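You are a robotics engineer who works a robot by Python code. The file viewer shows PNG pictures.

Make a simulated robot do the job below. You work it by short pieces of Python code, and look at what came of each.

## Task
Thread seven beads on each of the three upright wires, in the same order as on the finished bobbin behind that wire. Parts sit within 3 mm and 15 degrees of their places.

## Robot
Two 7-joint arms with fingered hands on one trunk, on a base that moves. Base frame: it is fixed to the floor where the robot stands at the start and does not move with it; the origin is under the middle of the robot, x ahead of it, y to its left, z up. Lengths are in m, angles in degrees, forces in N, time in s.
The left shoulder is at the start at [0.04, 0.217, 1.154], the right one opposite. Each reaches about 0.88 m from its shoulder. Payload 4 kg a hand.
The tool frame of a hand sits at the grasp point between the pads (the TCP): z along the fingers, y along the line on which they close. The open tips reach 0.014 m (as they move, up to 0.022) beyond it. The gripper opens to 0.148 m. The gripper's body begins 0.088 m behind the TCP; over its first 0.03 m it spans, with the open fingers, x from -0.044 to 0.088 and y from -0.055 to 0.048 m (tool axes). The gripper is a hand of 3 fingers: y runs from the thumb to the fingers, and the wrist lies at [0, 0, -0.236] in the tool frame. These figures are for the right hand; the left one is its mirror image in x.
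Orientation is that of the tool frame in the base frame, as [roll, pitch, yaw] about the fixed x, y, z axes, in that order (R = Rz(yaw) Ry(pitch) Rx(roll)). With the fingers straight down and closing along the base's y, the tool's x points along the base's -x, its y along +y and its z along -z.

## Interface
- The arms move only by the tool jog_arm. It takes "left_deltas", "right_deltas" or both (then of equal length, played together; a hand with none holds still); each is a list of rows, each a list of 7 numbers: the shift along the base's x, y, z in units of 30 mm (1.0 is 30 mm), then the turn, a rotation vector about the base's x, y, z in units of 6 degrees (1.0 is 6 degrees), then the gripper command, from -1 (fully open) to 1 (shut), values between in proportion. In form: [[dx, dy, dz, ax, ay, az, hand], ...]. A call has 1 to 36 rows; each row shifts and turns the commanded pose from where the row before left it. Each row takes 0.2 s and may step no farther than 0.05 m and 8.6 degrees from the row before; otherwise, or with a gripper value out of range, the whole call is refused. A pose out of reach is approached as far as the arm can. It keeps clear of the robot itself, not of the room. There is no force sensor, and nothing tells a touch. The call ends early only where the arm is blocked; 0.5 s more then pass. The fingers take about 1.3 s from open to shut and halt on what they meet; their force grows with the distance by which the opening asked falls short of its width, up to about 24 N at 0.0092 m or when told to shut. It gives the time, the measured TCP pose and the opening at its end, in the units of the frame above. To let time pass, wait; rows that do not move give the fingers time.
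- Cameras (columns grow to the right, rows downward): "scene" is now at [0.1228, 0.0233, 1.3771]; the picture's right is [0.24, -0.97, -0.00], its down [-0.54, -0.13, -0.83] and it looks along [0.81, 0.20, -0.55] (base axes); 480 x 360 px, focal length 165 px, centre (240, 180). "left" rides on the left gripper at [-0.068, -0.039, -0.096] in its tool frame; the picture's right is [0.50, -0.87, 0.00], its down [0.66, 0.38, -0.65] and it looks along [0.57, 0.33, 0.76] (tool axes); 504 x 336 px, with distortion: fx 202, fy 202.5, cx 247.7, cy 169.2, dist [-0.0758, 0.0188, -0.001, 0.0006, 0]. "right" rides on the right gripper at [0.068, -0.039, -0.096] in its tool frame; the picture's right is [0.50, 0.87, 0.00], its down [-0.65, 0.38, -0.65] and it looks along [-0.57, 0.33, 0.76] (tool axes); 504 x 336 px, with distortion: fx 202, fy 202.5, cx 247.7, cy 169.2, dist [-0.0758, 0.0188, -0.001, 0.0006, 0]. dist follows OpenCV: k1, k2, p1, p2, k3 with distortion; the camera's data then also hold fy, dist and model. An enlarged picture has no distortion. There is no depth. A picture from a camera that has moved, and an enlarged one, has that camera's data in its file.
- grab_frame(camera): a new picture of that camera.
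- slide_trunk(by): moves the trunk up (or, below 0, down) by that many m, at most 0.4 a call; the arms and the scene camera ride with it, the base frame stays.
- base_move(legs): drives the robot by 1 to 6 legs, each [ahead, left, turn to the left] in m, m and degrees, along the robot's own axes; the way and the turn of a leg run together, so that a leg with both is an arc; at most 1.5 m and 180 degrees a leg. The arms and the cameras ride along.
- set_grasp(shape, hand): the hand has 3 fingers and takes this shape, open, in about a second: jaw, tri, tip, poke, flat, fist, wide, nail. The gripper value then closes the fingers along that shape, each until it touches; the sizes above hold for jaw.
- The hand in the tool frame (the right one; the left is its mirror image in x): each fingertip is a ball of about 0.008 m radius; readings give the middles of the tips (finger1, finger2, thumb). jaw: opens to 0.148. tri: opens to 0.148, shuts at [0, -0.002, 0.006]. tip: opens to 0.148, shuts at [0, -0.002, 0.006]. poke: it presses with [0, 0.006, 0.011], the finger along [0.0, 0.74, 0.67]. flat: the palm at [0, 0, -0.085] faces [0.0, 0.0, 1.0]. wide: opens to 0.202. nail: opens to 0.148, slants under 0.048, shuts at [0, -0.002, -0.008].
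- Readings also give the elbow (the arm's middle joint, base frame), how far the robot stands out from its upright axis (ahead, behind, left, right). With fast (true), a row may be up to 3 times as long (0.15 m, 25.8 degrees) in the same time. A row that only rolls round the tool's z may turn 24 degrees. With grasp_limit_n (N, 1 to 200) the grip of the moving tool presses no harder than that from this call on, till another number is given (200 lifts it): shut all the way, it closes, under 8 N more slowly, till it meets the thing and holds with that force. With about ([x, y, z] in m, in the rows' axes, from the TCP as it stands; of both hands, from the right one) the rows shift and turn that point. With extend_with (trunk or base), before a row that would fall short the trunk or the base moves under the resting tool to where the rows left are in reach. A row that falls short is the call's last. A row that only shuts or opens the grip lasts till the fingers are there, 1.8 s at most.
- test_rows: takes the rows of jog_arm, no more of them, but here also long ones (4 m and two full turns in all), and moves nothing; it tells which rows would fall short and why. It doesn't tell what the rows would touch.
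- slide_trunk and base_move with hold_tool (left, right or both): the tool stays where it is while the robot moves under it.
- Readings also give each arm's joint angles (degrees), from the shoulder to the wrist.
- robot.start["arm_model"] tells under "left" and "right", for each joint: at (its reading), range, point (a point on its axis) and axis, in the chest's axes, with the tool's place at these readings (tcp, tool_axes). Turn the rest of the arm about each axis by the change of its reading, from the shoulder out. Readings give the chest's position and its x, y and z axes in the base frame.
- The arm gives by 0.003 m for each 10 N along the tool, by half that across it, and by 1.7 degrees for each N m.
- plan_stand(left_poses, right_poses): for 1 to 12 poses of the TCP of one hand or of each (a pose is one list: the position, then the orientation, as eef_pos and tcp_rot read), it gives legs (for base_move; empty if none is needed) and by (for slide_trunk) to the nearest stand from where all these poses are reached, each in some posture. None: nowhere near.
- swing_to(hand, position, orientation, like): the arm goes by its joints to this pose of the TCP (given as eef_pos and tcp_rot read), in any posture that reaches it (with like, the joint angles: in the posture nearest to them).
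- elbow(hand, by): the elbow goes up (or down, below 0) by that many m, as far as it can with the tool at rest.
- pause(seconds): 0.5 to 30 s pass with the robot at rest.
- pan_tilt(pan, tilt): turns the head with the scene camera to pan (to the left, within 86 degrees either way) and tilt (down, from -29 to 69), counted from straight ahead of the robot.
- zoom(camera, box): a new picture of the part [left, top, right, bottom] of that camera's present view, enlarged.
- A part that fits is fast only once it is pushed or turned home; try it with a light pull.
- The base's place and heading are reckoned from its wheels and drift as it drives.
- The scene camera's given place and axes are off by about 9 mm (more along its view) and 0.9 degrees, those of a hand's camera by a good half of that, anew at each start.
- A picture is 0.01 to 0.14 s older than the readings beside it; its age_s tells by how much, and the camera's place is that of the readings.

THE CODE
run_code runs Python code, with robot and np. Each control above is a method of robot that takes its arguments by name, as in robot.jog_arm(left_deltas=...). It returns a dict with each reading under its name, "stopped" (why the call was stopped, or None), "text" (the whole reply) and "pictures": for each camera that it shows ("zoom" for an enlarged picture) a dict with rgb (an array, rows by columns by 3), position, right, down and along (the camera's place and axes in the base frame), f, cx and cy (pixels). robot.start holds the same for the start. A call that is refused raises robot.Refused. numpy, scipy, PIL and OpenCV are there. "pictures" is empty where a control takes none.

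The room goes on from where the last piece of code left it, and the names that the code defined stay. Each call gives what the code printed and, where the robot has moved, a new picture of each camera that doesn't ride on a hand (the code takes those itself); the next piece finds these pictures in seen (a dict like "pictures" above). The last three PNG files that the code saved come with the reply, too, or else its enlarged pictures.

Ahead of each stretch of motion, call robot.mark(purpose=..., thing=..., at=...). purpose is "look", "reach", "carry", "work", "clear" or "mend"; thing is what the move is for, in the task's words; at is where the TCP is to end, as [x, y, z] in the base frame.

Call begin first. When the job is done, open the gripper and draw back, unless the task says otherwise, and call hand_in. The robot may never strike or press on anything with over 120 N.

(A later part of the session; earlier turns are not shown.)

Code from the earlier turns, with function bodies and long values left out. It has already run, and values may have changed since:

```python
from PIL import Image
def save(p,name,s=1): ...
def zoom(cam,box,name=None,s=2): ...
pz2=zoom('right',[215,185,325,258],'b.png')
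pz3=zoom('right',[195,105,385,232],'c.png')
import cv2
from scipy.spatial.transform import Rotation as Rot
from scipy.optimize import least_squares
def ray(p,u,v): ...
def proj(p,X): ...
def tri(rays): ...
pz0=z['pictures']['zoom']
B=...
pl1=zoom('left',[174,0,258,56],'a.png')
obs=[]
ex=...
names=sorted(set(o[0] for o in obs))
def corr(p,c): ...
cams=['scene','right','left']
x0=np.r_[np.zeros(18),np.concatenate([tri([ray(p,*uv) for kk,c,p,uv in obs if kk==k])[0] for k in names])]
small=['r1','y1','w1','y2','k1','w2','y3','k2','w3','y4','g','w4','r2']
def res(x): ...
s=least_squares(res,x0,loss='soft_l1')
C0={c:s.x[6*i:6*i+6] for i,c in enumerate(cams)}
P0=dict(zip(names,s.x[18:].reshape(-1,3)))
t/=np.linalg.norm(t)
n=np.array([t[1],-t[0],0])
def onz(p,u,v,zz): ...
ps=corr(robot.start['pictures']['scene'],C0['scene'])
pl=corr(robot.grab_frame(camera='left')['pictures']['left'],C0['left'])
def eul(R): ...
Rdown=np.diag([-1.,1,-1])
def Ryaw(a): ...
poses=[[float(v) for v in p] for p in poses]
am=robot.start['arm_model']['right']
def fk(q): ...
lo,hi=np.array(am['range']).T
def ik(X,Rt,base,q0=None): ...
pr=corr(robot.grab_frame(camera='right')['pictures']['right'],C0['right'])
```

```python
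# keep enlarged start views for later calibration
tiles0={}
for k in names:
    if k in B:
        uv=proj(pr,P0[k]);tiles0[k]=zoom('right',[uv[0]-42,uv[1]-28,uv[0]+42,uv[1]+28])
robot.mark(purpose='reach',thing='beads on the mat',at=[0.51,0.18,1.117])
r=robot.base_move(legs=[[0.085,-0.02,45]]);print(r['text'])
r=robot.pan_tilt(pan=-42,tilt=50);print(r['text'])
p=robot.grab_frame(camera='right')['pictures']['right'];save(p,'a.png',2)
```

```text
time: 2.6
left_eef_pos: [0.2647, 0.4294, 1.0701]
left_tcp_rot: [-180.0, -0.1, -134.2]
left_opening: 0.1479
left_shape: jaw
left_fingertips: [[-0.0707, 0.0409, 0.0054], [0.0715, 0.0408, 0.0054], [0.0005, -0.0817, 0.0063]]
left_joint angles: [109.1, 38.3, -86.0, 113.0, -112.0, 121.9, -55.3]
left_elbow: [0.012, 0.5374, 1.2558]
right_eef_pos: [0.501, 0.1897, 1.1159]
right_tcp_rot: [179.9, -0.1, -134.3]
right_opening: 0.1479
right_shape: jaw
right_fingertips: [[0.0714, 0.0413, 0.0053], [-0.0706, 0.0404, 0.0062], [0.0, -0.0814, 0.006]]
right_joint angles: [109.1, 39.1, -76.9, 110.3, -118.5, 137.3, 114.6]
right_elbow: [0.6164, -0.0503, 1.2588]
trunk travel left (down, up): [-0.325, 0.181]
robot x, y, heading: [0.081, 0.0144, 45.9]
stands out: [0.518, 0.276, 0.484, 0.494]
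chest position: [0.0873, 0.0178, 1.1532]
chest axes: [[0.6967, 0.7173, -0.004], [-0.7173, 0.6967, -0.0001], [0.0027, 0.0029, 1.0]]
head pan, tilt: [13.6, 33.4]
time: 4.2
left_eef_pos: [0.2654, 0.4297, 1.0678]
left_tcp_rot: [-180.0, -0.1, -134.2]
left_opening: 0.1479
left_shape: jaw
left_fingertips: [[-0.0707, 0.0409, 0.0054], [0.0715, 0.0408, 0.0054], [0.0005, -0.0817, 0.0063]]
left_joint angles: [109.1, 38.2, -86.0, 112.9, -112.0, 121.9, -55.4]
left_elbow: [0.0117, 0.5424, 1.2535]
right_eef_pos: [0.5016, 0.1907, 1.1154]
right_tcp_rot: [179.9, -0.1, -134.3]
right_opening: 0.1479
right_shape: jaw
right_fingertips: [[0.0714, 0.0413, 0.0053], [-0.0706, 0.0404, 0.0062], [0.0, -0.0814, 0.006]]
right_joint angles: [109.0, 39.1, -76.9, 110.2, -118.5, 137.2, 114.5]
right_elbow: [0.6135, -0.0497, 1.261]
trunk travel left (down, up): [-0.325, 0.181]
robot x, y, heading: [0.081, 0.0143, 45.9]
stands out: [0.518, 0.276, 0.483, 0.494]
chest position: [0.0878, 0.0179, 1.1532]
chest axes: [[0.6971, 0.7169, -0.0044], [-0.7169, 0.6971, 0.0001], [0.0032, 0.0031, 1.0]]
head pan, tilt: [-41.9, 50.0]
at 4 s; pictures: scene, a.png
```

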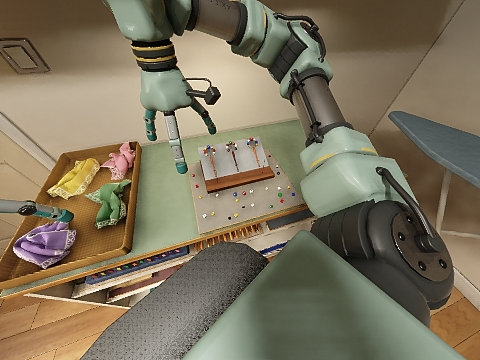

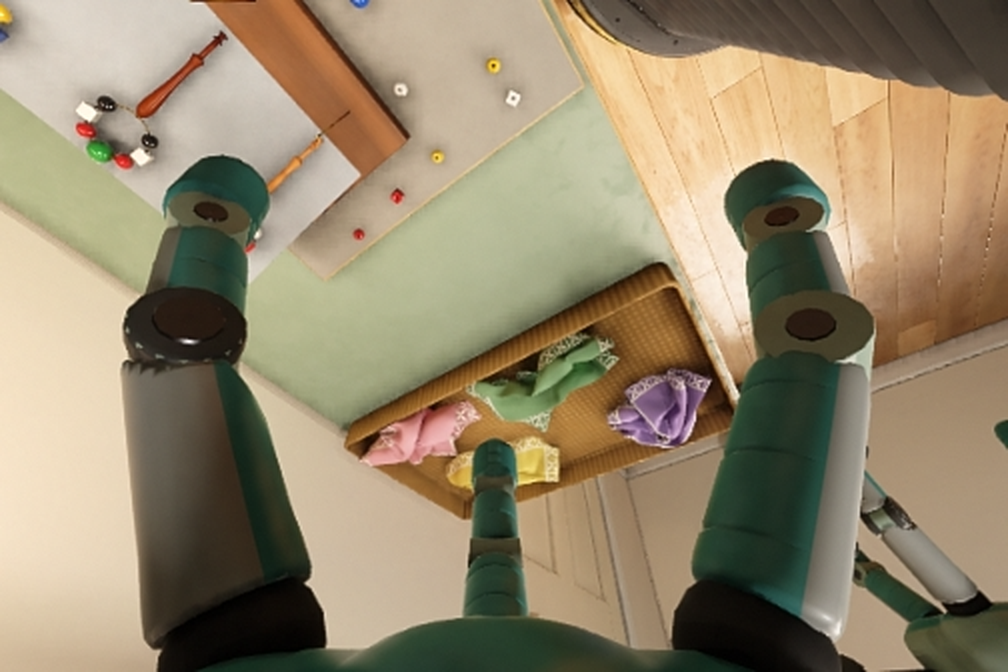

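```python
from scipy import ndimage as ndi
def Rcam(p): 
    M=np.array([p['right'],p['down'],p['along']]).T
    U,_,Vt=np.linalg.svd(M);return U@Vt
def unit(v): return np.array(v,float)/np.linalg.norm(v)
def vbasis(d):
    d=unit(d);e1=unit(np.cross([0,1,0],d));return np.array([e1,np.cross(d,e1),d]).T
def warp(tile,d,f,S):
    Bv=vbasis(d);g=(np.arange(S)-(S-1)/2)/f
    xx,yy=np.meshgrid(g,g);D=np.stack([xx,yy,np.ones_like(xx)],-1)@Bv.T
    u=D[...,0]/D[...,2]*tile['f']+tile['cx'];v=D[...,1]/D[...,2]*tile['f']+tile['cy']
    im=cv2.remap(tile['rgb'].astype(np.float32),u.astype(np.float32),v.astype(np.float32),cv2.INTER_CUBIC,borderMode=cv2.BORDER_REPLICATE)
    H,W=tile['rgb'].shape[:2]
    return im,Bv,(u>1)&(u<W-2)&(v>1)&(v<H-2)
def tealmask(im):
    r,g,b=[im[...,i].astype(float) for i in range(3)]
    return (g>r*1.25+3)&(b>r*1.12+2)&(b<g*1.15)&(b>g*0.66)
def samp(im,x,y): 
    return cv2.remap(im,x.astype(np.float32),y.astype(np.float32),cv2.INTER_LINEAR,borderMode=cv2.BORDER_REPLICATE)
def fit_sphere(tile,d,ang,search=1.0,fixr=False):
    r0=40.;f=r0/np.tan(ang);S=int(2*r0*(1.5+search))|1
    im,Bv,ok=warp(tile,d,f,S);sc=f/tile['f']
    g=cv2.GaussianBlur(np.sqrt(np.clip(im,0,255))*16,(0,0),max(0.8,0.5*sc))
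    gx=cv2.Sobel(g,cv2.CV_32F,1,0)/8;gy=cv2.Sobel(g,cv2.CV_32F,0,1)/8
    th=np.arange(72)*2*np.pi/72;cs,sn=np.cos(th),np.sin(th);c0=(S-1)/2
    m=int(r0*search);best=(-1,)
    G=[np.minimum(np.linalg.norm(gx*cs[j]+gy*sn[j],axis=2),6)*ok for j in range(0,72,2)]
    for rr in r0*np.array([.92,.96,1,1.04,1.08]):
        acc=0
        for jj,j in enumerate(range(0,72,2)):
            x=int(round(c0+rr*cs[j]));y=int(round(c0+rr*sn[j]));acc=acc+G[jj][y-m:y+m+1,x-m:x+m+1]
        i=np.unravel_index(acc.argmax(),acc.shape)
        if acc.max()>best[0]: best=(acc.max(),c0+i[1]-m,c0+i[0]-m,rr)
    c=np.array(best[1:])
    for w in (4,2.5):
        s=np.arange(-w,w+.01,.25);X=c[0]+(c[2]+s)[None]*cs[:,None];Y=c[1]+(c[2]+s)[None]*sn[:,None]
        M=np.linalg.norm(samp(gx,X,Y)*cs[:,None,None]+samp(gy,X,Y)*sn[:,None,None],axis=2)
        i=M.argmax(1);good=(i>0)&(i<len(s)-1)&(M.max(1)>1.2)&(samp(ok.astype(np.float32),X,Y).min(1)>.9)
        ex,ey=X[np.arange(72),i][good],Y[np.arange(72),i][good]
        if good.sum()<12: return None
        D=np.c_[ex-c0,ey-c0,np.full(len(ex),f)];D/=np.linalg.norm(D,axis=1)[:,None]
        fn=lambda c:(np.arccos(D@unit([c[0]-c0,c[1]-c0,f]))-np.arctan(c[2]/f))*f
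        so=least_squares(fn,c,loss='cauchy',f_scale=0.5);c=so.x
    inl=np.abs(so.fun)<0.8*max(1,sc*.6)
    vis=np.clip(im,0,255).astype(np.uint8).copy()
    for x,y,q in zip(ex,ey,inl): cv2.circle(vis,(int(round(x)),int(round(y))),1,(0,255,255) if q else (255,0,255),-1)
    a=int(max(0,min(S-121,c[0]-60)));b=int(max(0,min(S-121,c[1]-60)))
    return dict(d=Bv@unit([c[0]-c0,c[1]-c0,f]),ang=np.arctan(c[2]/f),n=int(inl.sum()),vis=vis[b:b+121,a:a+121])
def sheet(items,name,cols=8,s=1):
    if not items: return
    h,w=items[0][1].shape[:2];rows=(len(items)+cols-1)//cols
    o=np.zeros((rows*h,cols*w,3),np.uint8)
    for i,(lab,im) in enumerate(items):
        im=cv2.resize(np.ascontiguousarray(im),(w,h));cv2.putText(im,lab,(2,11),0,.38,(255,255,255),1)
        o[i//cols*h:(i//cols+1)*h,i%cols*w:(i%cols+1)*w]=im
    Image.fromarray(o).resize((int(o.shape[1]*s),int(o.shape[0]*s)),Image.LANCZOS).save(name)
RAD={k:0.0063 for k in small};RAD.update({k:0.0088 for k in 'BRWG'})
items=[];ob0={}
for k in RAD:
    dc=Rcam(pr).T@(P0[k]-pr['position']);o=fit_sphere(tiles0[k],dc,RAD[k]/np.linalg.norm(dc),0.6)
    if o: ob0[k]=o;items.append((f"{k} {o['n']} {2000*np.sin(o['ang'])*np.linalg.norm(dc):.1f}",o['vis']))
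sheet(items,'a.png')
ps1=seen['scene'];print({k:v for k,v in ps1.items() if k!='rgb'})
pz=zoom('scene',[180,130,310,240],'b.png')
p=robot.grab_frame(camera='right')['pictures']['right'];print({k:v for k,v in p.items() if k!='rgb'})
for k in ['y3','w1','r1']: print(k,proj(corr(p,C0['right']),P0[k])*2)
```

```text
{'position': array([0.1875, 0.0388, 1.3503]), 'right': array([ 0.0673, -0.9977,  0.0029]), 'down': array([-0.7665, -0.0536, -0.64  ]), 'along': array([ 0.6387,  0.0409, -0.7684]), 'f': 165.0, 'cx': 240.0, 'cy': 180.0, 'age_s': 0.043}
{'position': array([0.4822, 0.114 , 1.2121]), 'right': array([-0.9697,  0.2443, -0.    ]), 'down': array([0.1852, 0.7353, 0.6519]), 'along': array([ 0.1593,  0.6322, -0.7583]), 'f': 202.0, 'cx': 247.7, 'cy': 169.2, 'fy': 202.5, 'dist': array([-0.0758,  0.0188, -0.001 ,  0.0006,  0.    ]), 'model': 'radial', 'age_s': 0.022}
y3 [485.358   69.7156]
w1 [392.8503  93.8399]
r1 [351.6672 238.4318]
at 4 s; pictures: a.png, b.png
```

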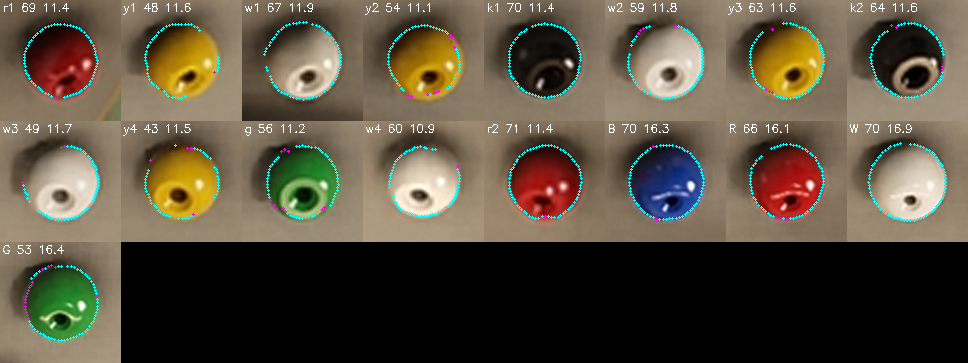

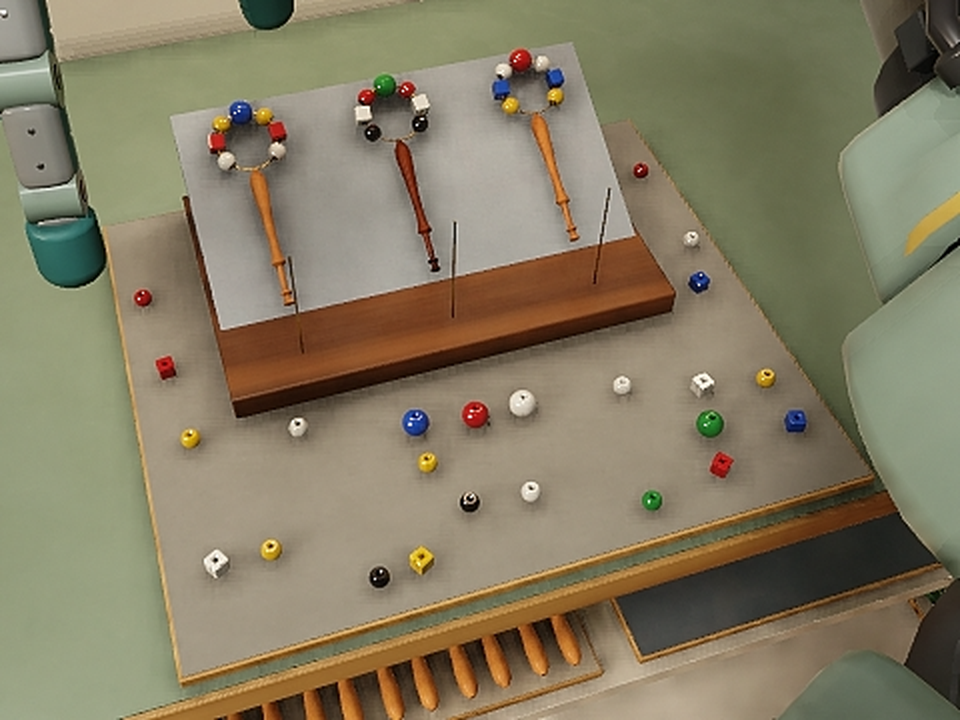

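```python
# re-anchor the map in the present frame
S1={'r1':(143,297),'y1':(190,438),'w1':(298,427),'B':(415,423),'R':(475,414),'W':(522,403),'y2':(428,462),'k1':(470,502),'w2':(531,491),'y3':(271,549),'k2':(379,577),'w3':(622,385),'y4':(766,378),'G':(710,423),'g':(652,500),'w4':(692,239),'r2':(641,171)}
pzc=corr(pz,C0['scene'])
def pl2(x,X): 
    return Rot.from_euler('z',x[2]).apply(X)+[x[0],x[1],0]
s=least_squares(lambda x:np.concatenate([proj(pzc,pl2(x,P0[k]))-np.array(v)/2 for k,v in S1.items()]),np.zeros(3));print(s.x,np.abs(s.fun).max())
odo=s.x.copy();P={k:pl2(odo,v) for k,v in P0.items()}
t=unit((P['baseL']-P['baseR'])*[1,1,0]);n=np.array([t[1],-t[0],0])
cn=unit(np.cross(P['cTR']-P['cBR'],P['cBL']-P['cBR']))
BOB={'LB':(240,112),'Ly1':(221,123),'Ly2':(264,116),'Lw1':(226,160),'Lw2':(278,150),'MG':(385,85),'Mr1':(366,97),'Mr2':(407,89),'Mk1':(372,132),'Mk2':(420,123),'RR':(520,60),'Rw1':(503,71),'Rw2':(542,63),'Ry1':(511,105),'Ry2':(556,96)}
for k,v in BOB.items():
    o,d=ray(pzc,v[0]/2,v[1]/2);P[k]=o+d*((P['cBR']+cn*0.008-o)@cn)/(d@cn);RAD[k]=0.0083 if len(k)==2 else 0.0059
for k in small: RAD[k]=0.0059
for k in 'BRWG': RAD[k]=0.0083
CAL={c:C0[c].copy() for c in C0}
def campose(v):
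    R=v['R0']@Rot.from_rotvec(CAL[v['cam']][3:]).as_matrix();p=v['p0']+v['R0']@CAL[v['cam']][:3]
    return p+v['e'][:3],Rot.from_rotvec(v['e'][3:]).as_matrix()@R
def rawpix(v,d):
    q=dict(v['pic']);q.update(position=np.zeros(3),right=np.eye(3)[0],down=np.eye(3)[1],along=np.eye(3)[2]);return proj(q,d)
def tile_for(v,d,half=0):
    H,W=v['pic']['rgb'].shape[:2]
    if d[2]<=0.2*np.linalg.norm(d): return None
    u=rawpix(v,d)
    if not(2<u[0]<W-2 and 2<u[1]<H-2): return None
    for bx,tl in v['tiles']:
        if u[0]-half-3>=bx[0] and u[0]+half+3<=bx[2] and u[1]-half-3>=bx[1] and u[1]+half+3<=bx[3]: return tl
    hh=max(H/12,half+3);hw=hh*W/H
    cx=np.clip(u[0],hw,W-hw);cy=np.clip(u[1],hh,H-hh);bx=[float(cx-hw),float(cy-hh),float(cx+hw),float(cy+hh)]
    tl=zoom(v['cam'],bx);v['tiles'].append((bx,tl));return tl
def newview(cam):
    r=robot.grab_frame(camera=cam);p=r['pictures'][cam]
    return dict(cam=cam,pic=p,p0=np.array(p['position']),R0=Rcam(p),e=np.zeros(6),tiles=[],ob={},old=False,wires={})
def observe(v,keys,search=0.8,minn=38):
    p,R=campose(v);items=[]
    for k in keys:
        dc=R.T@(P[k]-p);ang=RAD[k]/np.linalg.norm(dc)
        tl=tile_for(v,dc,v['pic']['f']*ang*(1.3+search*.5)/unit(dc)[2]**1.3)
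        if tl is None: continue
        o=fit_sphere(tl,dc,ang,search)
        if o is None: continue
        good=o['n']>=minn and abs(o['ang']/ang-1)<0.08
        if good: v['ob'][k]=o
        elif k in v['ob']: del v['ob'][k]
        items.append((f"{'' if good else 'X '}{k} {o['n']} {2000*np.sin(o['ang'])*np.linalg.norm(dc):.1f}",o['vis']))
    return items
v0=dict(cam='right',pic=pr,p0=np.array([0.3495,-0.2151,1.2127]),R0=Rcam(pz2),e=np.zeros(6),tiles=[],ob=ob0,old=True,wires={})
vs=newview('scene');it=observe(vs,list(RAD),1.0);sheet(it,'a.png')
v1=newview('right');it=observe(v1,list(RAD),1.6);sheet(it,'b.png')
```

```text
[ 0.0013 -0.0008  0.0035] 0.6075237537956468
at 4 s; pictures: a.png, b.png
```

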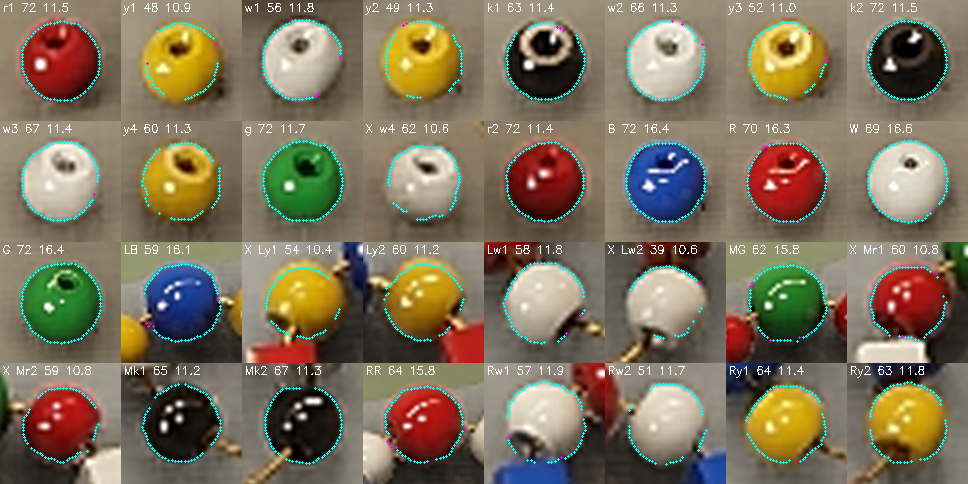

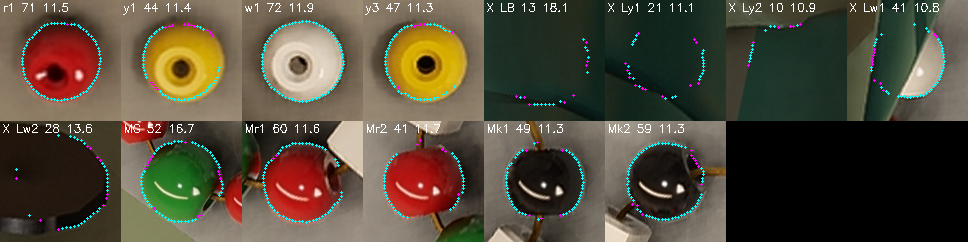

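```python
cmd=dict(X=np.array([0.5013,0.1902,1.1157]),R=Ryaw(45.7),g=-1.0)
LOG=[]
def gof(op): return float(np.clip(1-2*op/0.148,-1,1))
def mkrows(way,R1=None,g1=None,v=0.03,gspan=(0,1),rspan=(0,1),rnd=0.03,nmin=1,vend=None):
    pts=[cmd['X']]+[np.array(w,float) for w in way]
    path=[pts[0]]
    for i in range(1,len(pts)-1):
        a,b,c=pts[i-1],pts[i],pts[i+1];la,lc=np.linalg.norm(a-b),np.linalg.norm(c-b)
        if la<1e-6 or lc<1e-6: continue
        A=b+(a-b)/la*min(rnd,la*.5);Cc=b+(c-b)/lc*min(rnd,lc*.5)
        for u in np.linspace(0,1,12): path.append((1-u)**2*A+2*u*(1-u)*b+u*u*Cc)
    path.append(pts[-1]);path=np.array(path)
    L=np.r_[0,np.cumsum(np.linalg.norm(np.diff(path,axis=0),axis=1))]
    R0=cmd['R'];R1=R0 if R1 is None else R1;g0=cmd['g'];g1=g0 if g1 is None else g1
    rv=Rot.from_matrix(R1@R0.T).as_rotvec()
    N=int(np.ceil(max(nmin,1.5*L[-1]/v,1.6*np.degrees(np.linalg.norm(rv))/8/(rspan[1]-rspan[0]))))
    N=min(N,36)
    u=np.arange(N+1)/N;s=u*u*(3-2*u)
    X=np.array([np.interp(s*L[-1],L,path[:,j]) for j in range(3)]).T
    sr=np.clip((u-rspan[0])/(rspan[1]-rspan[0]),0,1);sr=sr*sr*(3-2*sr);sg=np.clip((u-gspan[0])/(gspan[1]-gspan[0]),0,1)
    rows=[[float(x) for x in np.r_[(X[i+1]-X[i])/0.03,np.degrees(rv)*(sr[i+1]-sr[i])/6,g0+(g1-g0)*sg[i+1]]] for i in range(N)]
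    return rows
def play(rows,**kw):
    global last
    r=robot.jog_arm(right_deltas=rows,**kw);last=r
    for w in rows:
        cmd['X']=cmd['X']+np.array(w[:3])*0.03;cmd['R']=Rot.from_rotvec(np.radians(np.array(w[3:6])*6)).as_matrix()@cmd['R'];cmd['g']=w[6]
    Rm=Rot.from_euler('xyz',r['right_tcp_rot'],degrees=True).as_matrix()
    dX=(np.array(r['right_eef_pos'])-cmd['X'])*1000;dR=np.degrees(Rot.from_matrix(Rm@cmd['R'].T).as_rotvec())
    LOG.append(dict(X=cmd['X'].copy(),R=cmd['R'].copy(),dX=dX,dR=dR,tips=np.array(r['right_fingertips']),op=r['right_opening']))
    print(f"t={r['time']} rows={len(rows)} stopped={r['stopped']} cmd={cmd['X']} dX={dX.round(1)} dR={dR.round(2)} open={r['right_opening']} tips={r['right_fingertips']}")
    if r['stopped']: print(r['text']);raise RuntimeError('stopped')
    return r
def move(way,R1=None,g1=None,**kw): return play(mkrows(way,R1,g1,**kw))
def handview():
    v=newview('right');v['cmdX']=cmd['X'].copy();v['cmdR']=cmd['R'].copy();v['read']=last;return v
A=cmd['X'].copy();Bq=np.r_[P['y4'][:2],0.865]
robot.mark(purpose='reach',thing='yellow round bead',at=[float(x) for x in np.r_[P['y4'][:2],0.813]])
rows=mkrows([A+(Bq-A)*0.42],Ryaw(25),gof(0.07),v=0.04)
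print(robot.test_rows(right_deltas=rows)['text'])
r=play(rows);print(r['text'])
v2=handview();save(v2['pic'],'a.png',2)
it=observe(v2,list(RAD),1.6);sheet(it,'b.png')
```

```text
every row is in reach
right fingertips at the last pose, as now bent (base frame): [[0.478, 0.058, 1.006], [0.606, 0.118, 1.006], [0.594, -0.023, 1.006]]
t=6.3 rows=7 stopped=None cmd=[0.5611 0.052  1.0104] dX=[ 1.   2.  -0.5] dR=[-0.13  0.05  0.  ] open=0.0635 tips=[[0.0309, 0.0186, 0.0053], [-0.0311, 0.0182, 0.0051], [0.0, -0.0408, 0.005]]
time: 6.3
left_eef_pos: [0.2658, 0.4294, 1.0678]
left_tcp_rot: [-180.0, -0.1, -134.2]
left_opening: 0.1479
left_shape: jaw
left_fingertips: [[-0.0707, 0.0409, 0.0054], [0.0715, 0.0408, 0.0054], [0.0005, -0.0817, 0.0063]]
left_joint angles: [109.1, 38.2, -86.1, 112.7, -112.0, 121.9, -55.5]
left_elbow: [0.0117, 0.5424, 1.2535]
right_eef_pos: [0.5621, 0.054, 1.0099]
right_tcp_rot: [-179.9, -0.1, -155.0]
right_opening: 0.0635
right_shape: jaw
right_fingertips: [[0.0309, 0.0186, 0.0053], [-0.0311, 0.0182, 0.0051], [0.0, -0.0408, 0.005]]
right_joint angles: [95.2, 66.8, -75.8, 128.0, -123.8, 130.4, 126.5]
right_elbow: [0.6175, -0.2148, 1.1779]
right joints allow a turn about the tool's z of: [70.0, -300.0]
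trunk travel left (down, up): [-0.325, 0.181]
robot x, y, heading: [0.081, 0.0144, 45.9]
stands out: [0.519, 0.276, 0.482, 0.611]
chest position: [0.088, 0.0167, 1.1543]
chest axes: [[0.6971, 0.7169, -0.004], [-0.7169, 0.6971, 0.0006], [0.0032, 0.0024, 1.0]]
head pan, tilt: [-41.9, 50.0]
at 6 s; pictures: scene, a.png, b.png
```

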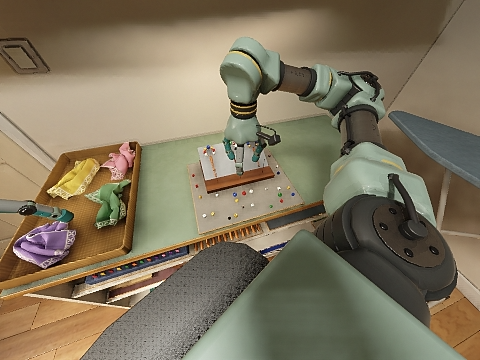

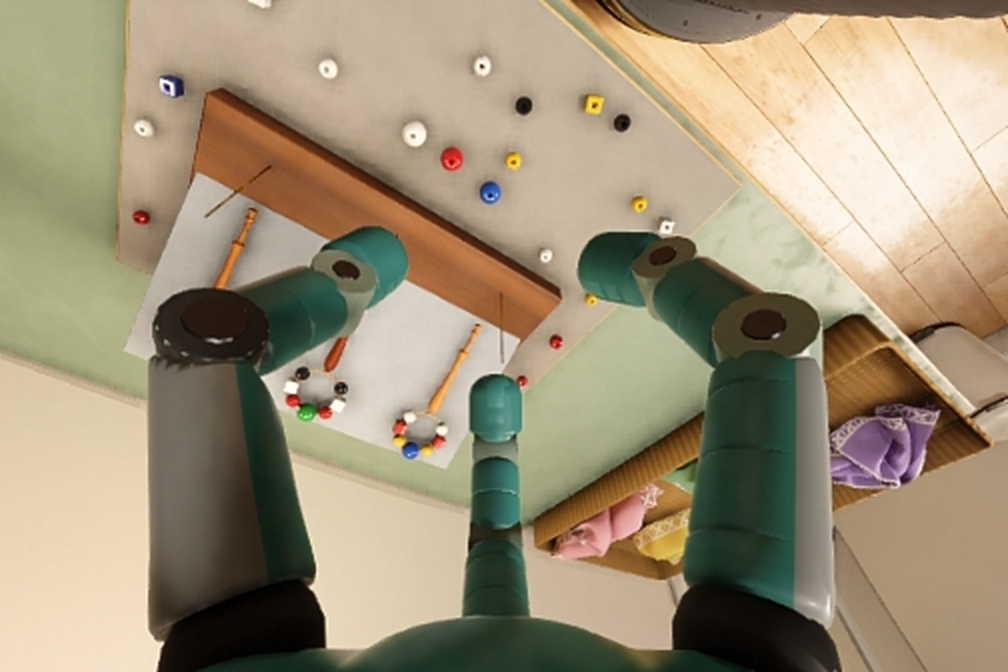

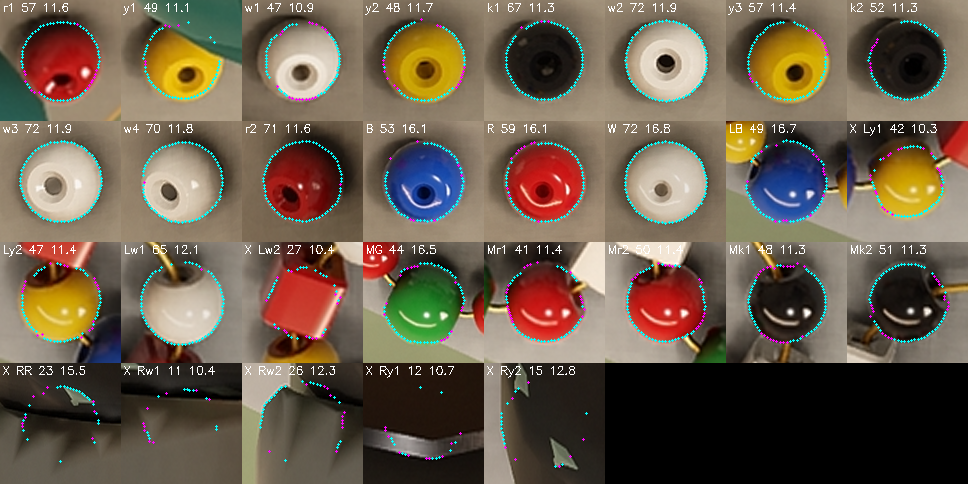

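```python
def wire_tiles(v,ws='LMR'):
    p,R=campose(v)
    for w in ws:
        for u in (1,.5,0):
            X=P['base'+w]*(1-u)+P['tip'+w]*u;dc=R.T@(X-p);tile_for(v,dc,min(24,v['pic']['f']*0.014/np.linalg.norm(dc)))
def patch(v,X,half=0.012,S=241):
    p,R=campose(v);dc=R.T@(X-p);D=np.linalg.norm(dc)
    tl=tile_for(v,dc,min(24,v['pic']['f']*0.014/D)) if half<=0.014 else tile_for(v,dc,v['pic']['f']*half/D)
    if tl is None: return None
    f=(S-1)/2/(half/D);im,Bv,ok=warp(tl,dc,f,S);return im,Bv,ok,f
def u8(im): return np.clip(im,0,255).astype(np.uint8)
wire_tiles(v2)
move([A+(Bq-A)*0.72],Ryaw(12),gof(0.03),v=0.04)
v3=handview();save(v3['pic'],'a.png',2)
it=observe(v3,list(RAD),1.6);sheet(it,'b.png');wire_tiles(v3)
it=[]
for v in (v2,v3):
    for k in ['tipL','tipM','tipR','baseR']:
        q=patch(v,P[k])
        if q: it.append((k,u8(q[0])))
sheet(it,'c.png',4)
```

```text
t=8.9 rows=5 stopped=None cmd=[ 0.6038 -0.0467  0.9352] dX=[-1.6 -1.1  0. ] dR=[0.2  0.04 0.2 ] open=0.0295 tips=[[0.0195, 0.0113, 0.0064], [-0.0185, 0.0106, 0.0057], [0.0008, -0.023, 0.006]]
at 9 s; pictures: scene, a.png, b.png, c.png
```

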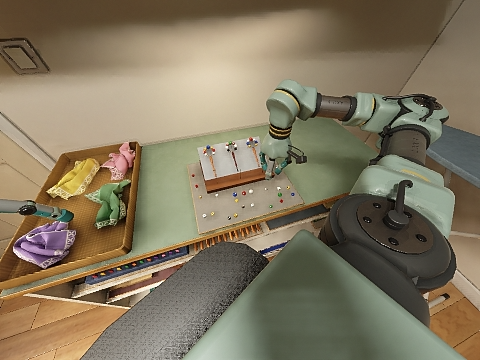

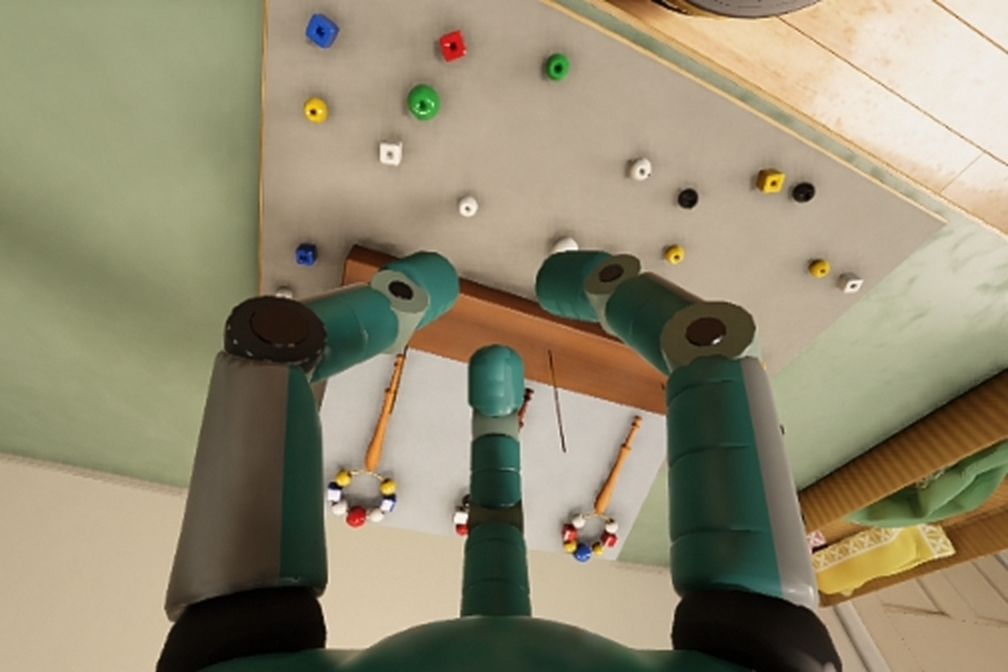

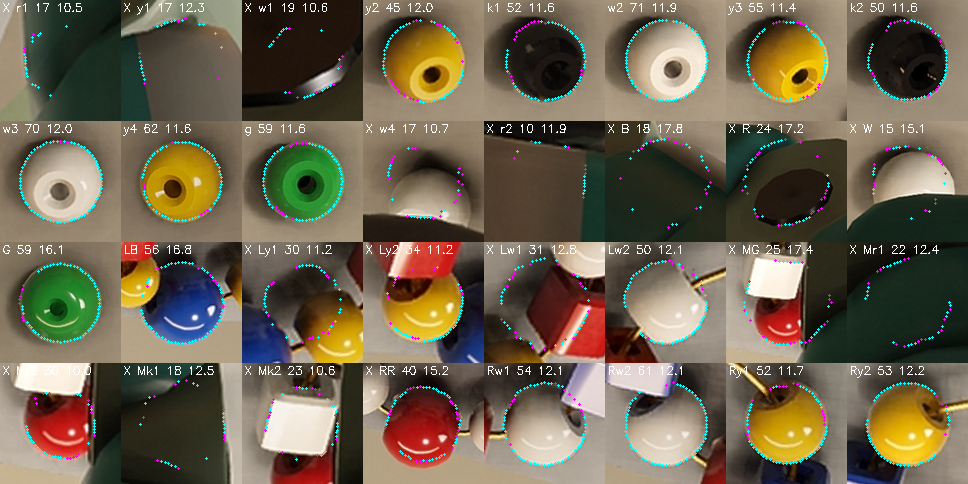

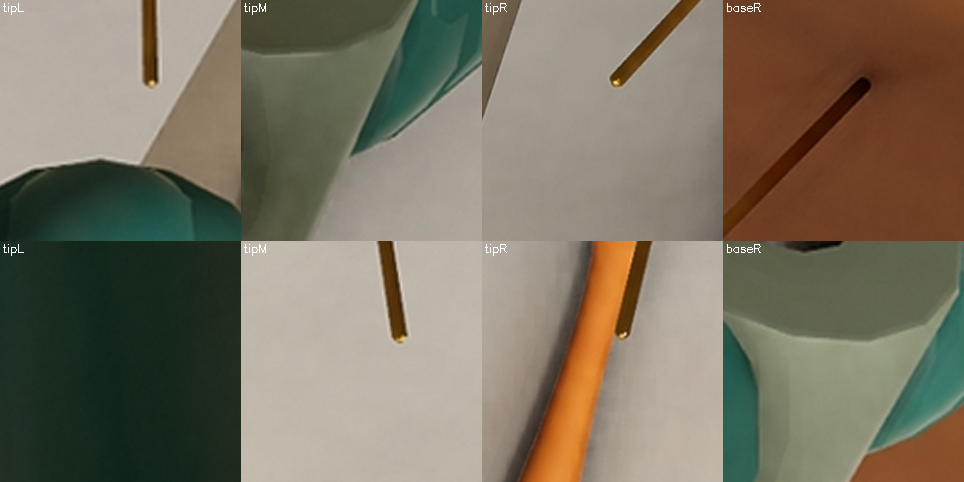

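```python
def fit_wire(v,X,Xo,end=True,srch=5.0,a_lo=-6.0,a_hi=10.0):
    q=patch(v,X)
    if q is None: return None
    im,Bv,ok,f=q;p,R=campose(v);c=120.
    d2=Bv.T@R.T@(X+unit(Xo-X)*0.003-p);u=unit(d2[:2]/d2[2]);w=np.array([-u[1],u[0]])
    g=cv2.GaussianBlur(np.sqrt(np.clip(im,0,255))*16,(0,0),1.2)
    a=np.arange(int(a_lo*10),int(a_hi*10));b=np.arange(-70,71)
    Xg=c+a[:,None]*u[0]+b[None]*w[0];Yg=c+a[:,None]*u[1]+b[None]*w[1]
    G=samp(g,Xg,Yg);gb=np.gradient(G,axis=1);ga=np.gradient(G,axis=0);E=np.linalg.norm(gb,axis=2)
    hw=7
    Sg=np.minimum(np.roll(E,hw,1),np.roll(E,-hw,1))+0.3*np.sqrt(np.clip(-(np.roll(gb,hw,1)*np.roll(gb,-hw,1)).sum(2),0,None))
    rows=a>(min(srch*10*.8,a_hi*10-25) if end else -1000)
    sc=np.minimum(Sg[rows],10).mean(0)*(np.abs(b)<=srch*10);j=sc.argmax()
    def pk(y):
        i=int(y.argmax())
        if i==0 or i==len(y)-1: return np.nan
        return i+0.5*(y[i-1]-y[i+1])/(y[i-1]-2*y[i]+y[i+1]-1e-9)
    def line(rows):
        cs=[]
        for i in np.where(rows)[0]:
            l=pk(E[i,j-12:j-2])+j-12;r_=pk(E[i,j+3:j+13])+j+3
            if np.isfinite(l+r_) and 11<r_-l<19 and min(E[i,int(round(l))],E[i,int(round(r_))])>1.0: cs.append((a[i],(l+r_)/2-70,r_-l))
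        return np.array(cs)
    cs=line(rows)
    if len(cs)<10: return None
    b0=np.median(cs[:,1]);a0=cs[:,0].mean();out=dict(n=len(cs),w=np.median(cs[:,2])/10)
    if end:
        th=np.radians(np.linspace(-70,70,15));aa=np.arange(max(-srch*10,a[0]+9),min(srch*10,a[-1]-12),0.5)
        XX=(b0+70+7.3*np.sin(th))[None]+0*aa[:,None];YY=aa[:,None]-a[0]-7.3*np.cos(th)[None]
        cap=np.linalg.norm(samp(gb,XX,YY)*np.sin(th)[None,:,None]-samp(ga,XX,YY)*np.cos(th)[None,:,None],axis=2)
        cap=np.minimum(cap,12).mean(1);side=np.minimum(Sg[:,int(round(b0+70))],10)
        sd=np.array([side[(a>x)&(a<x+14)].mean()-(side[(a<x-8)&(a>x-24)].mean() if x-9>a[0] else 0) for x in aa])
        a0=aa[(cap+0.7*sd).argmax()];cs2=line((a>a0+2)&(a<a0+45))
        if len(cs2)>=10: b0=np.median(cs2[:,1])
    pt=a0*u+b0*w;out['d']=Bv@unit([pt[0],pt[1],f]);out['end']=end
    vis=u8(im).copy();cv2.circle(vis,(int(round((c+pt[0])*16)),int(round((c+pt[1])*16))),int(7.5*16),(0,255,255),1,cv2.LINE_AA,4);out['vis']=vis[40:201,40:201]
    return out
def obs_wires(v,keys,srch=5.0):
    it=[]
    for k in keys:
        w=k[-1];T,Bs=P['tip'+w],P['base'+w]
        o=fit_wire(v,T,Bs,True,srch) if k[:3]=='tip' else fit_wire(v,Bs,T,True,srch) if k[:4]=='base' else fit_wire(v,(T+Bs)/2,Bs,False,srch)
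        if o: v['wires'][k]=o;it.append((f"{k} {o['n']} {o['w']:.2f}",o['vis']))
    return it
it=obs_wires(v2,['tipL','tipR','baseR','baseL'])+obs_wires(v3,['tipM','tipR','baseM'])
# scene camera has not moved; wires are in sight
vs2=newview('scene');it+=obs_wires(vs2,['tipL','baseL','tipM','baseM','tipR','baseR'])
sheet(it,'a.png',7)
print(vs['p0'],vs2['p0'])
```

```text
[0.1875 0.0388 1.3503] [0.1876 0.0369 1.3503]
at 9 s; pictures: a.png
```

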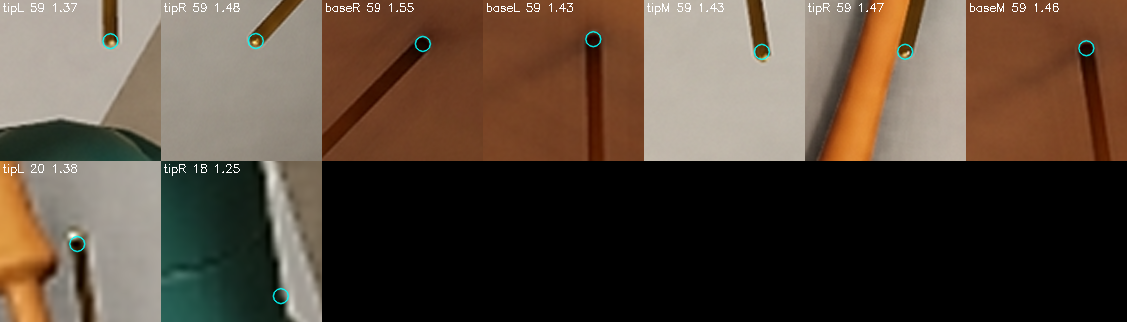

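```python
from scipy.sparse import lil_matrix
VIEWS=[v0,vs,v1,v2,v3]
SP,SR=0.0007,np.radians(0.12)
def ba(views,verbose=True,vert=0.0004):
    global odo
    ob=[]
    for i,v in enumerate(views):
        for k,o in v['ob'].items(): ob.append((i,k,o['d'],(0.00008 if k not in BOB else 0.00015)*(70/o['n'])**1.5))
        for k,o in v['wires'].items():
            if o['end']: ob.append((i,k,o['d'],0.00012 if k[:3]=='tip' else 0.00025))
    ks=sorted(set(o[1] for o in ob)|{a+w for a in('tip','base') for w in 'LMR'});ix={k:i for i,k in enumerate(ks)};nv=len(views)
    vi=np.array([o[0] for o in ob]);ki=np.array([ix[o[1]] for o in ob]);Bs=np.array([vbasis(o[2]) for o in ob]);sg=np.array([o[3] for o in ob])
    ci=np.array([0 if v['cam']=='right' else 1 for v in views]);old=np.array([v['old'] for v in views])
    R0=np.array([v['R0'] for v in views]);p0=np.array([v['p0'] for v in views]);Pp=np.array([P[k] for k in ks])
    sm=[ix[k] for k in small if k in ix];bg=[ix[k] for k in 'BRWG' if k in ix]
    fz=np.array([1200. if c==0 else 990. for c in ci])[vi]
    def un(x): return x[:12].reshape(2,6),x[12:15],x[15:15+6*nv].reshape(nv,6),x[15+6*nv:].reshape(-1,3)
    def f(x):
        Cc,od,E,X=un(x*1e-3)
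        R=Rot.from_rotvec(E[:,3:]).as_matrix()@R0@Rot.from_rotvec(Cc[ci,3:]).as_matrix();p=p0+np.einsum('vij,vj->vi',R0,Cc[ci,:3])+E[:,:3]
        Ro=Rot.from_euler('z',od[2]).as_matrix();R[old]=Ro@R[old];p[old]=p[old]@Ro.T+[od[0],od[1],0]
        d=np.einsum('oji,oj->oi',R[vi],X[ki]-p[vi]);d=np.einsum('oji,oj->oi',Bs,d)
        r=d[:,:2]/np.hypot(sg,d[:,2]*0.25/fz)[:,None];r=r/(1+(r**2).sum(1)/9)[:,None]**.25
        T=X[[ix['tip'+w] for w in 'LMR']];Bb=X[[ix['base'+w] for w in 'LMR']]
        return np.r_[r.ravel(),Cc[0]/np.r_[[.004]*3,[.008]*3],Cc[1]/np.r_[[.009]*3,[.015]*3],od/.02,(E/np.r_[[SP]*3,[SR]*3]).ravel(),
          (X[sm,2]-X[sm,2].mean())/.00015,(X[bg,2]-X[bg,2].mean())/.00015,((T-Bb)[:,:2]/vert).ravel(),(T[:,2]-T[:,2].mean())/.0003,(Bb[:,2]-Bb[:,2].mean())/.0002,((X-Pp)/.03).ravel()]
    x0=np.r_[CAL['right'],CAL['scene'],odo,np.concatenate([v['e'] for v in views]),Pp.ravel()]*1e3
    s=least_squares(f,x0,method='lm' if len(x0)<0 else 'trf')
    Cc,odo,E,X=un(s.x*1e-3);CAL['right'],CAL['scene']=Cc
    for v,e in zip(views,E): v['e']=e
    for k in ks: P[k]=X[ix[k]]
    cov=np.linalg.inv(s.jac.T@s.jac);sd=np.sqrt(np.diag(cov))
    if verbose:
        print('cost',2*s.cost,'dof',len(s.fun)-len(x0)+3*len(ks));print('right',Cc[0,:3]*1e3,np.degrees(Cc[0,3:]),'sd',sd[:3],np.degrees(sd[3:6]*1e-3))
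        for e in E: print(' e',(e[:3]*1e3).round(2),np.degrees(e[3:]).round(3))
        rr=np.linalg.norm(s.fun[:2*len(ob)].reshape(-1,2),axis=1);print('outliers',[(o[0],o[1],round(x,1)) for o,x in zip(ob,rr) if x>2.8])
        for k in ks:
            if k[:3] in('tip','bas') or k in('y4','B'): j=15+6*nv+3*ix[k];print(k,P[k],sd[j:j+3].round(2))
ba(VIEWS)
```

```text
cost 55.960389978682436 dof 334
right [-0.4688  0.4505 -2.242 ] [-0.1733  0.3019 -0.1964] sd [2.0806 2.5845 2.6163] [0.1033 0.2152 0.2337]
 e [-0.   -0.   -0.08] [ 0.05  -0.025  0.005]
 e [ 0.07  0.02 -0.02] [-0.008 -0.02  -0.005]
 e [ 0.27 -0.12  0.36] [ 0.016 -0.062 -0.098]
 e [-0.28  0.21  0.04] [-0.012  0.103  0.083]
 e [ 0.06 -0.05 -0.26] [-0.031 -0.034  0.034]
outliers []
B [0.5869 0.0803 0.8059] [2.31 2.46 3.15]
baseL [0.6274 0.1551 0.8184] [2.57 2.74 3.22]
baseM [0.6641 0.0623 0.8184] [2.51 2.78 3.22]
baseR [ 0.7009 -0.0305  0.8184] [2.53 2.8  3.22]
tipL [0.6275 0.1551 0.9038] [2.56 2.73 3.06]
tipM [0.6641 0.0621 0.9037] [2.51 2.77 3.06]
tipR [ 0.7009 -0.0305  0.9038] [2.51 2.79 3.04]
y4 [ 0.639  -0.1406  0.8037] [2.36 2.56 3.15]
at 9 s; pictures: none, as the robot has not moved
```

```python
f3=zoom('right',[172,112,332,218],'a.png')
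f3s=zoom('scene',[245,125,315,185],'b.png')
f3a=zoom('right',[170,115,254,171]);f3b=zoom('right',[255,115,339,171]);f3c=zoom('right',[206,165,290,221],'c.png')
tips3=np.array(last['right_fingertips'])
print(robot.grab_frame(camera='right')['text'])
```

```text
taken
at 9 s; pictures: a.png, b.png, c.png
```

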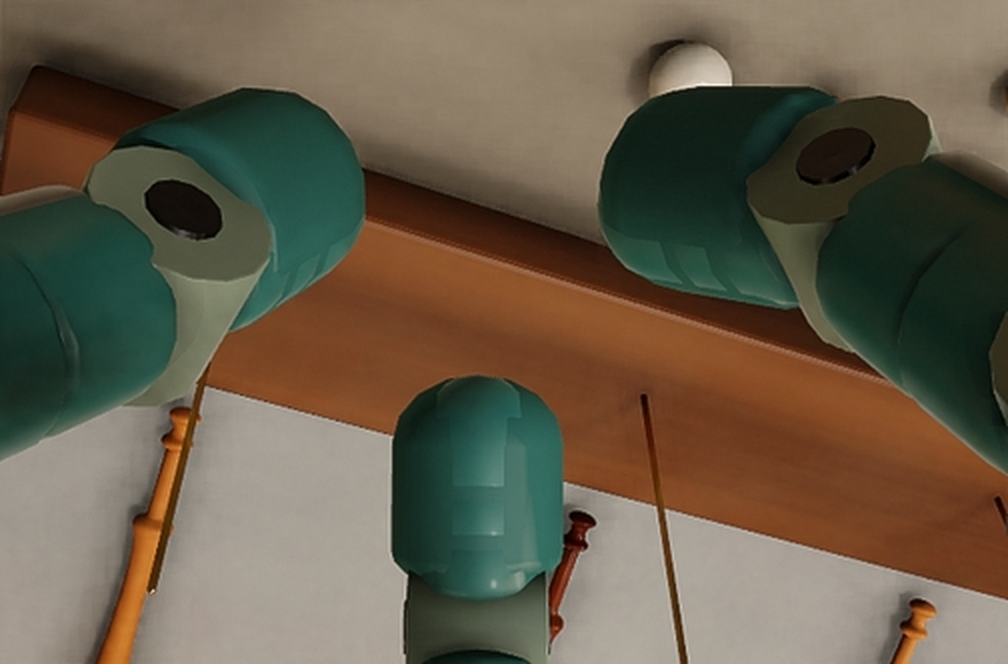

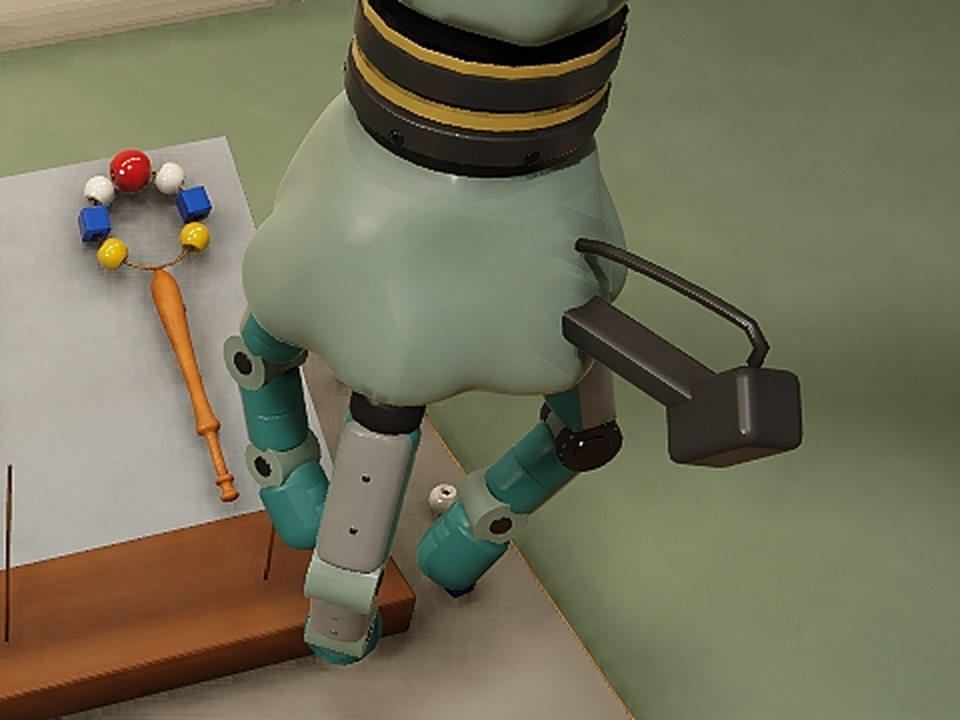

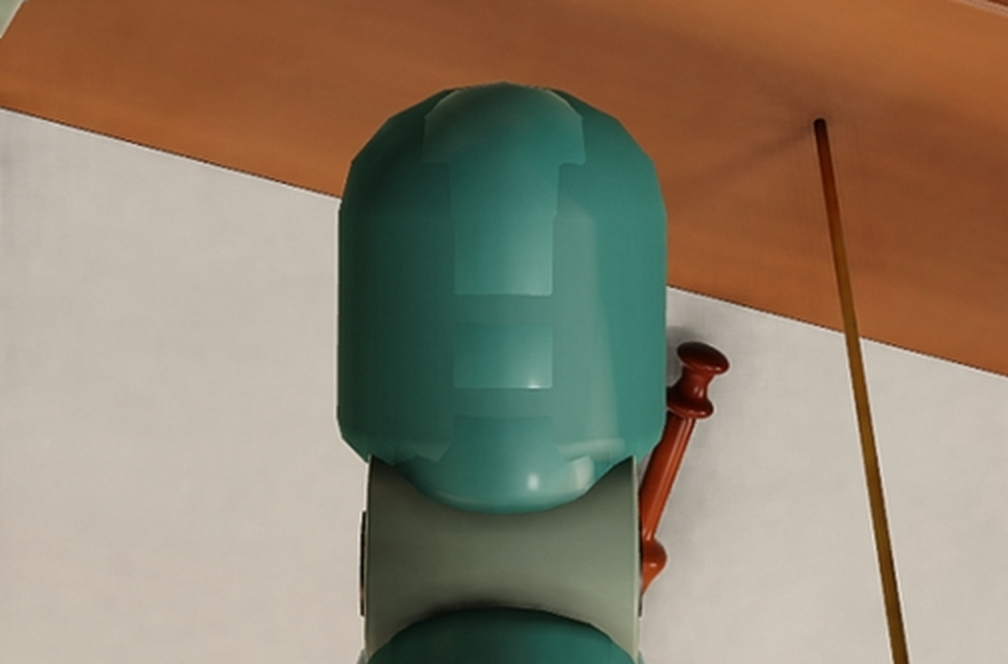

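```python
Rm=Rot.from_euler('xyz',last['right_tcp_rot'],degrees=True).as_matrix()
for v in (v2,v3):
    Rm=Rot.from_euler('xyz',v['read']['right_tcp_rot'],degrees=True).as_matrix()
    print(Rm.T@(v['p0']-v['read']['right_eef_pos']),(Rm.T@v['R0']).T.round(4).tolist())
pc_t=np.array([0.0684,-0.0395,-0.096]);al=unit([-0.5660,0.3268,0.7569]);rt=np.array([.5,np.sqrt(3)/2,0]);Rc_t=np.array([rt,np.cross(al,rt),al]).T
FAZ=np.radians([30,150,-90])
def norm_pts(p,uv):
    if 'dist' in p:
        K=np.array([[p['f'],0,p['cx']],[0,p['fy'],p['cy']],[0,0,1]]);return cv2.undistortPoints(uv.reshape(-1,1,2).astype(float),K,np.array(p['dist']))[:,0]
    return (uv-[p['cx'],p['cy']])/p['f']
def supports(p,tip,i,alpha,up=1):
    im=p['rgb'];im=cv2.resize(im,None,fx=up,fy=up,interpolation=cv2.INTER_CUBIC) if up>1 else im
    m=tealmask(cv2.GaussianBlur(im,(0,0),.8));m=ndi.binary_opening(m,iterations=2)
    uv=(np.argwhere(m)[:,::-1]+.5)/up-.5;xy=norm_pts(p,uv);dc=Rc_t.T@(tip-pc_t)
    D=np.c_[xy,np.ones(len(xy))];D/=np.linalg.norm(D,axis=1)[:,None]
    xy=xy[np.arccos(np.clip(D@unit(dc),-1,1))<0.0135/np.linalg.norm(dc)]
    er=np.array([np.cos(FAZ[i]),np.sin(FAZ[i]),0]);ax=-er*np.sin(alpha)+np.array([0,0,np.cos(alpha)]);out=[]
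    for th in np.radians(np.arange(0,360,6)):
        nn=np.array([np.cos(th),np.sin(th)]);s=(xy@nn).max()+0.3/p['f']/up;mm=unit([nn[0],nn[1],-s])
        if (Rc_t@mm)@ax>0.22: out.append(mm)
    return np.array(out)
sets=[]
for name,pics,r_,alpha,up in [('c',[f3b,f3c,f3a],[.0222]*3,.65,1),('m',[v2['pic']]*3,[.036,.036,.0408],.45,4)]:
    for i in range(3):
        tip=np.array([r_[i]*np.cos(FAZ[i]),r_[i]*np.sin(FAZ[i]),.006]);S=supports(pics[i],tip,i,alpha,up);sets.append((name,i,tip,alpha,S));print(name,i,len(S))
def hcap(m,i,alpha,a,b,c):
    er=np.array([np.cos(FAZ[i]),np.sin(FAZ[i]),0]);ax=-er*np.sin(alpha)+np.array([0,0,np.cos(alpha)]);el=np.cross([0,0,1],er);es=np.cross(el,ax)
    return np.sqrt((a*m@el)**2+(b*m@es)**2+(c*m@ax)**2),ax
def fr(x,use):
    O=pc_t+Rc_t@x[:3]*1e-3;R=Rc_t@Rot.from_rotvec(CAL['right'][3:]).as_matrix();r=[]
    for name,i,tip,alpha,S in sets:
        if name not in use: continue
        m=S@R.T;h,ax=hcap(m,i,alpha,*x[3:6]);r.append((m@(tip-O))*1e3+h+x[6]*m@ax)
    return np.r_[np.concatenate(r),x[6]*0.3]
for use in ['c','m','cm']:
    s=least_squares(fr,[0,0,0,9,8,8,0],args=(use,),loss='soft_l1',f_scale=.2);print(use,s.x,np.std(s.fun))
```

```text
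[ 0.0672 -0.0423 -0.0979] [[0.5012, 0.8653, -0.0011], [-0.6547, 0.3783, -0.6544], [-0.5658, 0.3287, 0.7562]]
[ 0.0674 -0.0391 -0.0972] [[0.4996, 0.8663, 0.0011], [-0.6563, 0.3793, -0.6523], [-0.5655, 0.3251, 0.758]]
c 0 22
c 1 25
c 2 22
m 0 21
m 1 25
m 2 21
c [-1.016  -1.2834 10.8722  9.1192  8.4468  8.34    0.2618] 0.12461635524788797
m [-1.8865  0.4646 -2.4147  8.5811  8.3565  4.8207 -0.2413] 0.4097213127848139
cm [-1.244  -0.8357  3.3711  9.37    8.0354  7.7881 -0.2896] 0.5904939490039347
at 9 s; pictures: none, as the robot has not moved
```

```python
print(robot.grab_frame(camera='right').keys())
r=robot.pause(seconds=0.5);print(r['time'],r['right_eef_pos'],r['right_tcp_rot'],r['right_opening'],r['right_fingertips'])
p=robot.grab_frame(camera='right')['pictures']['right'];print(p['position'],v3['p0'])
Rm=Rot.from_euler('xyz',r['right_tcp_rot'],degrees=True).as_matrix();print(Rm.T@(p['position']-r['right_eef_pos']))
po=v1['pic']
sets=[]
for name,pics,r_,alpha,up in [('c',[f3b,f3c,f3a],[.023]*3,.65,1),('m',[v2['pic']]*3,[.043]*3,.45,4),('o',[po]*3,[.082]*3,0.0,4)]:
    for i in range(3):
        tip=np.array([r_[i]*np.cos(FAZ[i]),r_[i]*np.sin(FAZ[i]),.006])
        try: S=supports(pics[i],tip,i,alpha,up);sets.append((name,i,tip,alpha,S))
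        except Exception as e: print(name,i,e)
for use in ['c','m','o','cm','cmo']:
    s=least_squares(fr,[0,0,0,9,8,8,0],args=(use,),loss='soft_l1',f_scale=.2);print(use,s.x,np.std(s.fun))
```

```text
dict_keys(['stopped', 'text', 'taken', 'pictures'])
9.4 [0.6021, -0.0476, 0.9354] [179.8, 0.0, -167.8] 0.0295 [[0.0195, 0.0113, 0.0064], [-0.0185, 0.0106, 0.0057], [0.0008, -0.023, 0.006]]
[ 0.5447 -0.1005  1.0325] [ 0.5447 -0.1006  1.0323]
[ 0.0673 -0.0392 -0.0972]
c [-1.053  -1.0806  6.6179  9.448   8.7527  8.6426  0.2681] 0.12912421591175713
m [  0.0046 -65.0566 196.1985   0.0005   0.0004  98.8584  -0.    ] 8.238102586661569e-10
o [-5.4393 -7.3803 13.676   5.2672 10.7665 19.5481 -0.    ] 2.260445252780614
cm [ -1.1288   5.6657 -31.5836  11.551   10.8542  10.3448  -8.9542] 0.7618478966452494
cmo [-1.4597 -2.2606  0.2487 10.3451  7.076   9.9998  0.2094] 2.4665798801384535
at 9 s; pictures: scene
```

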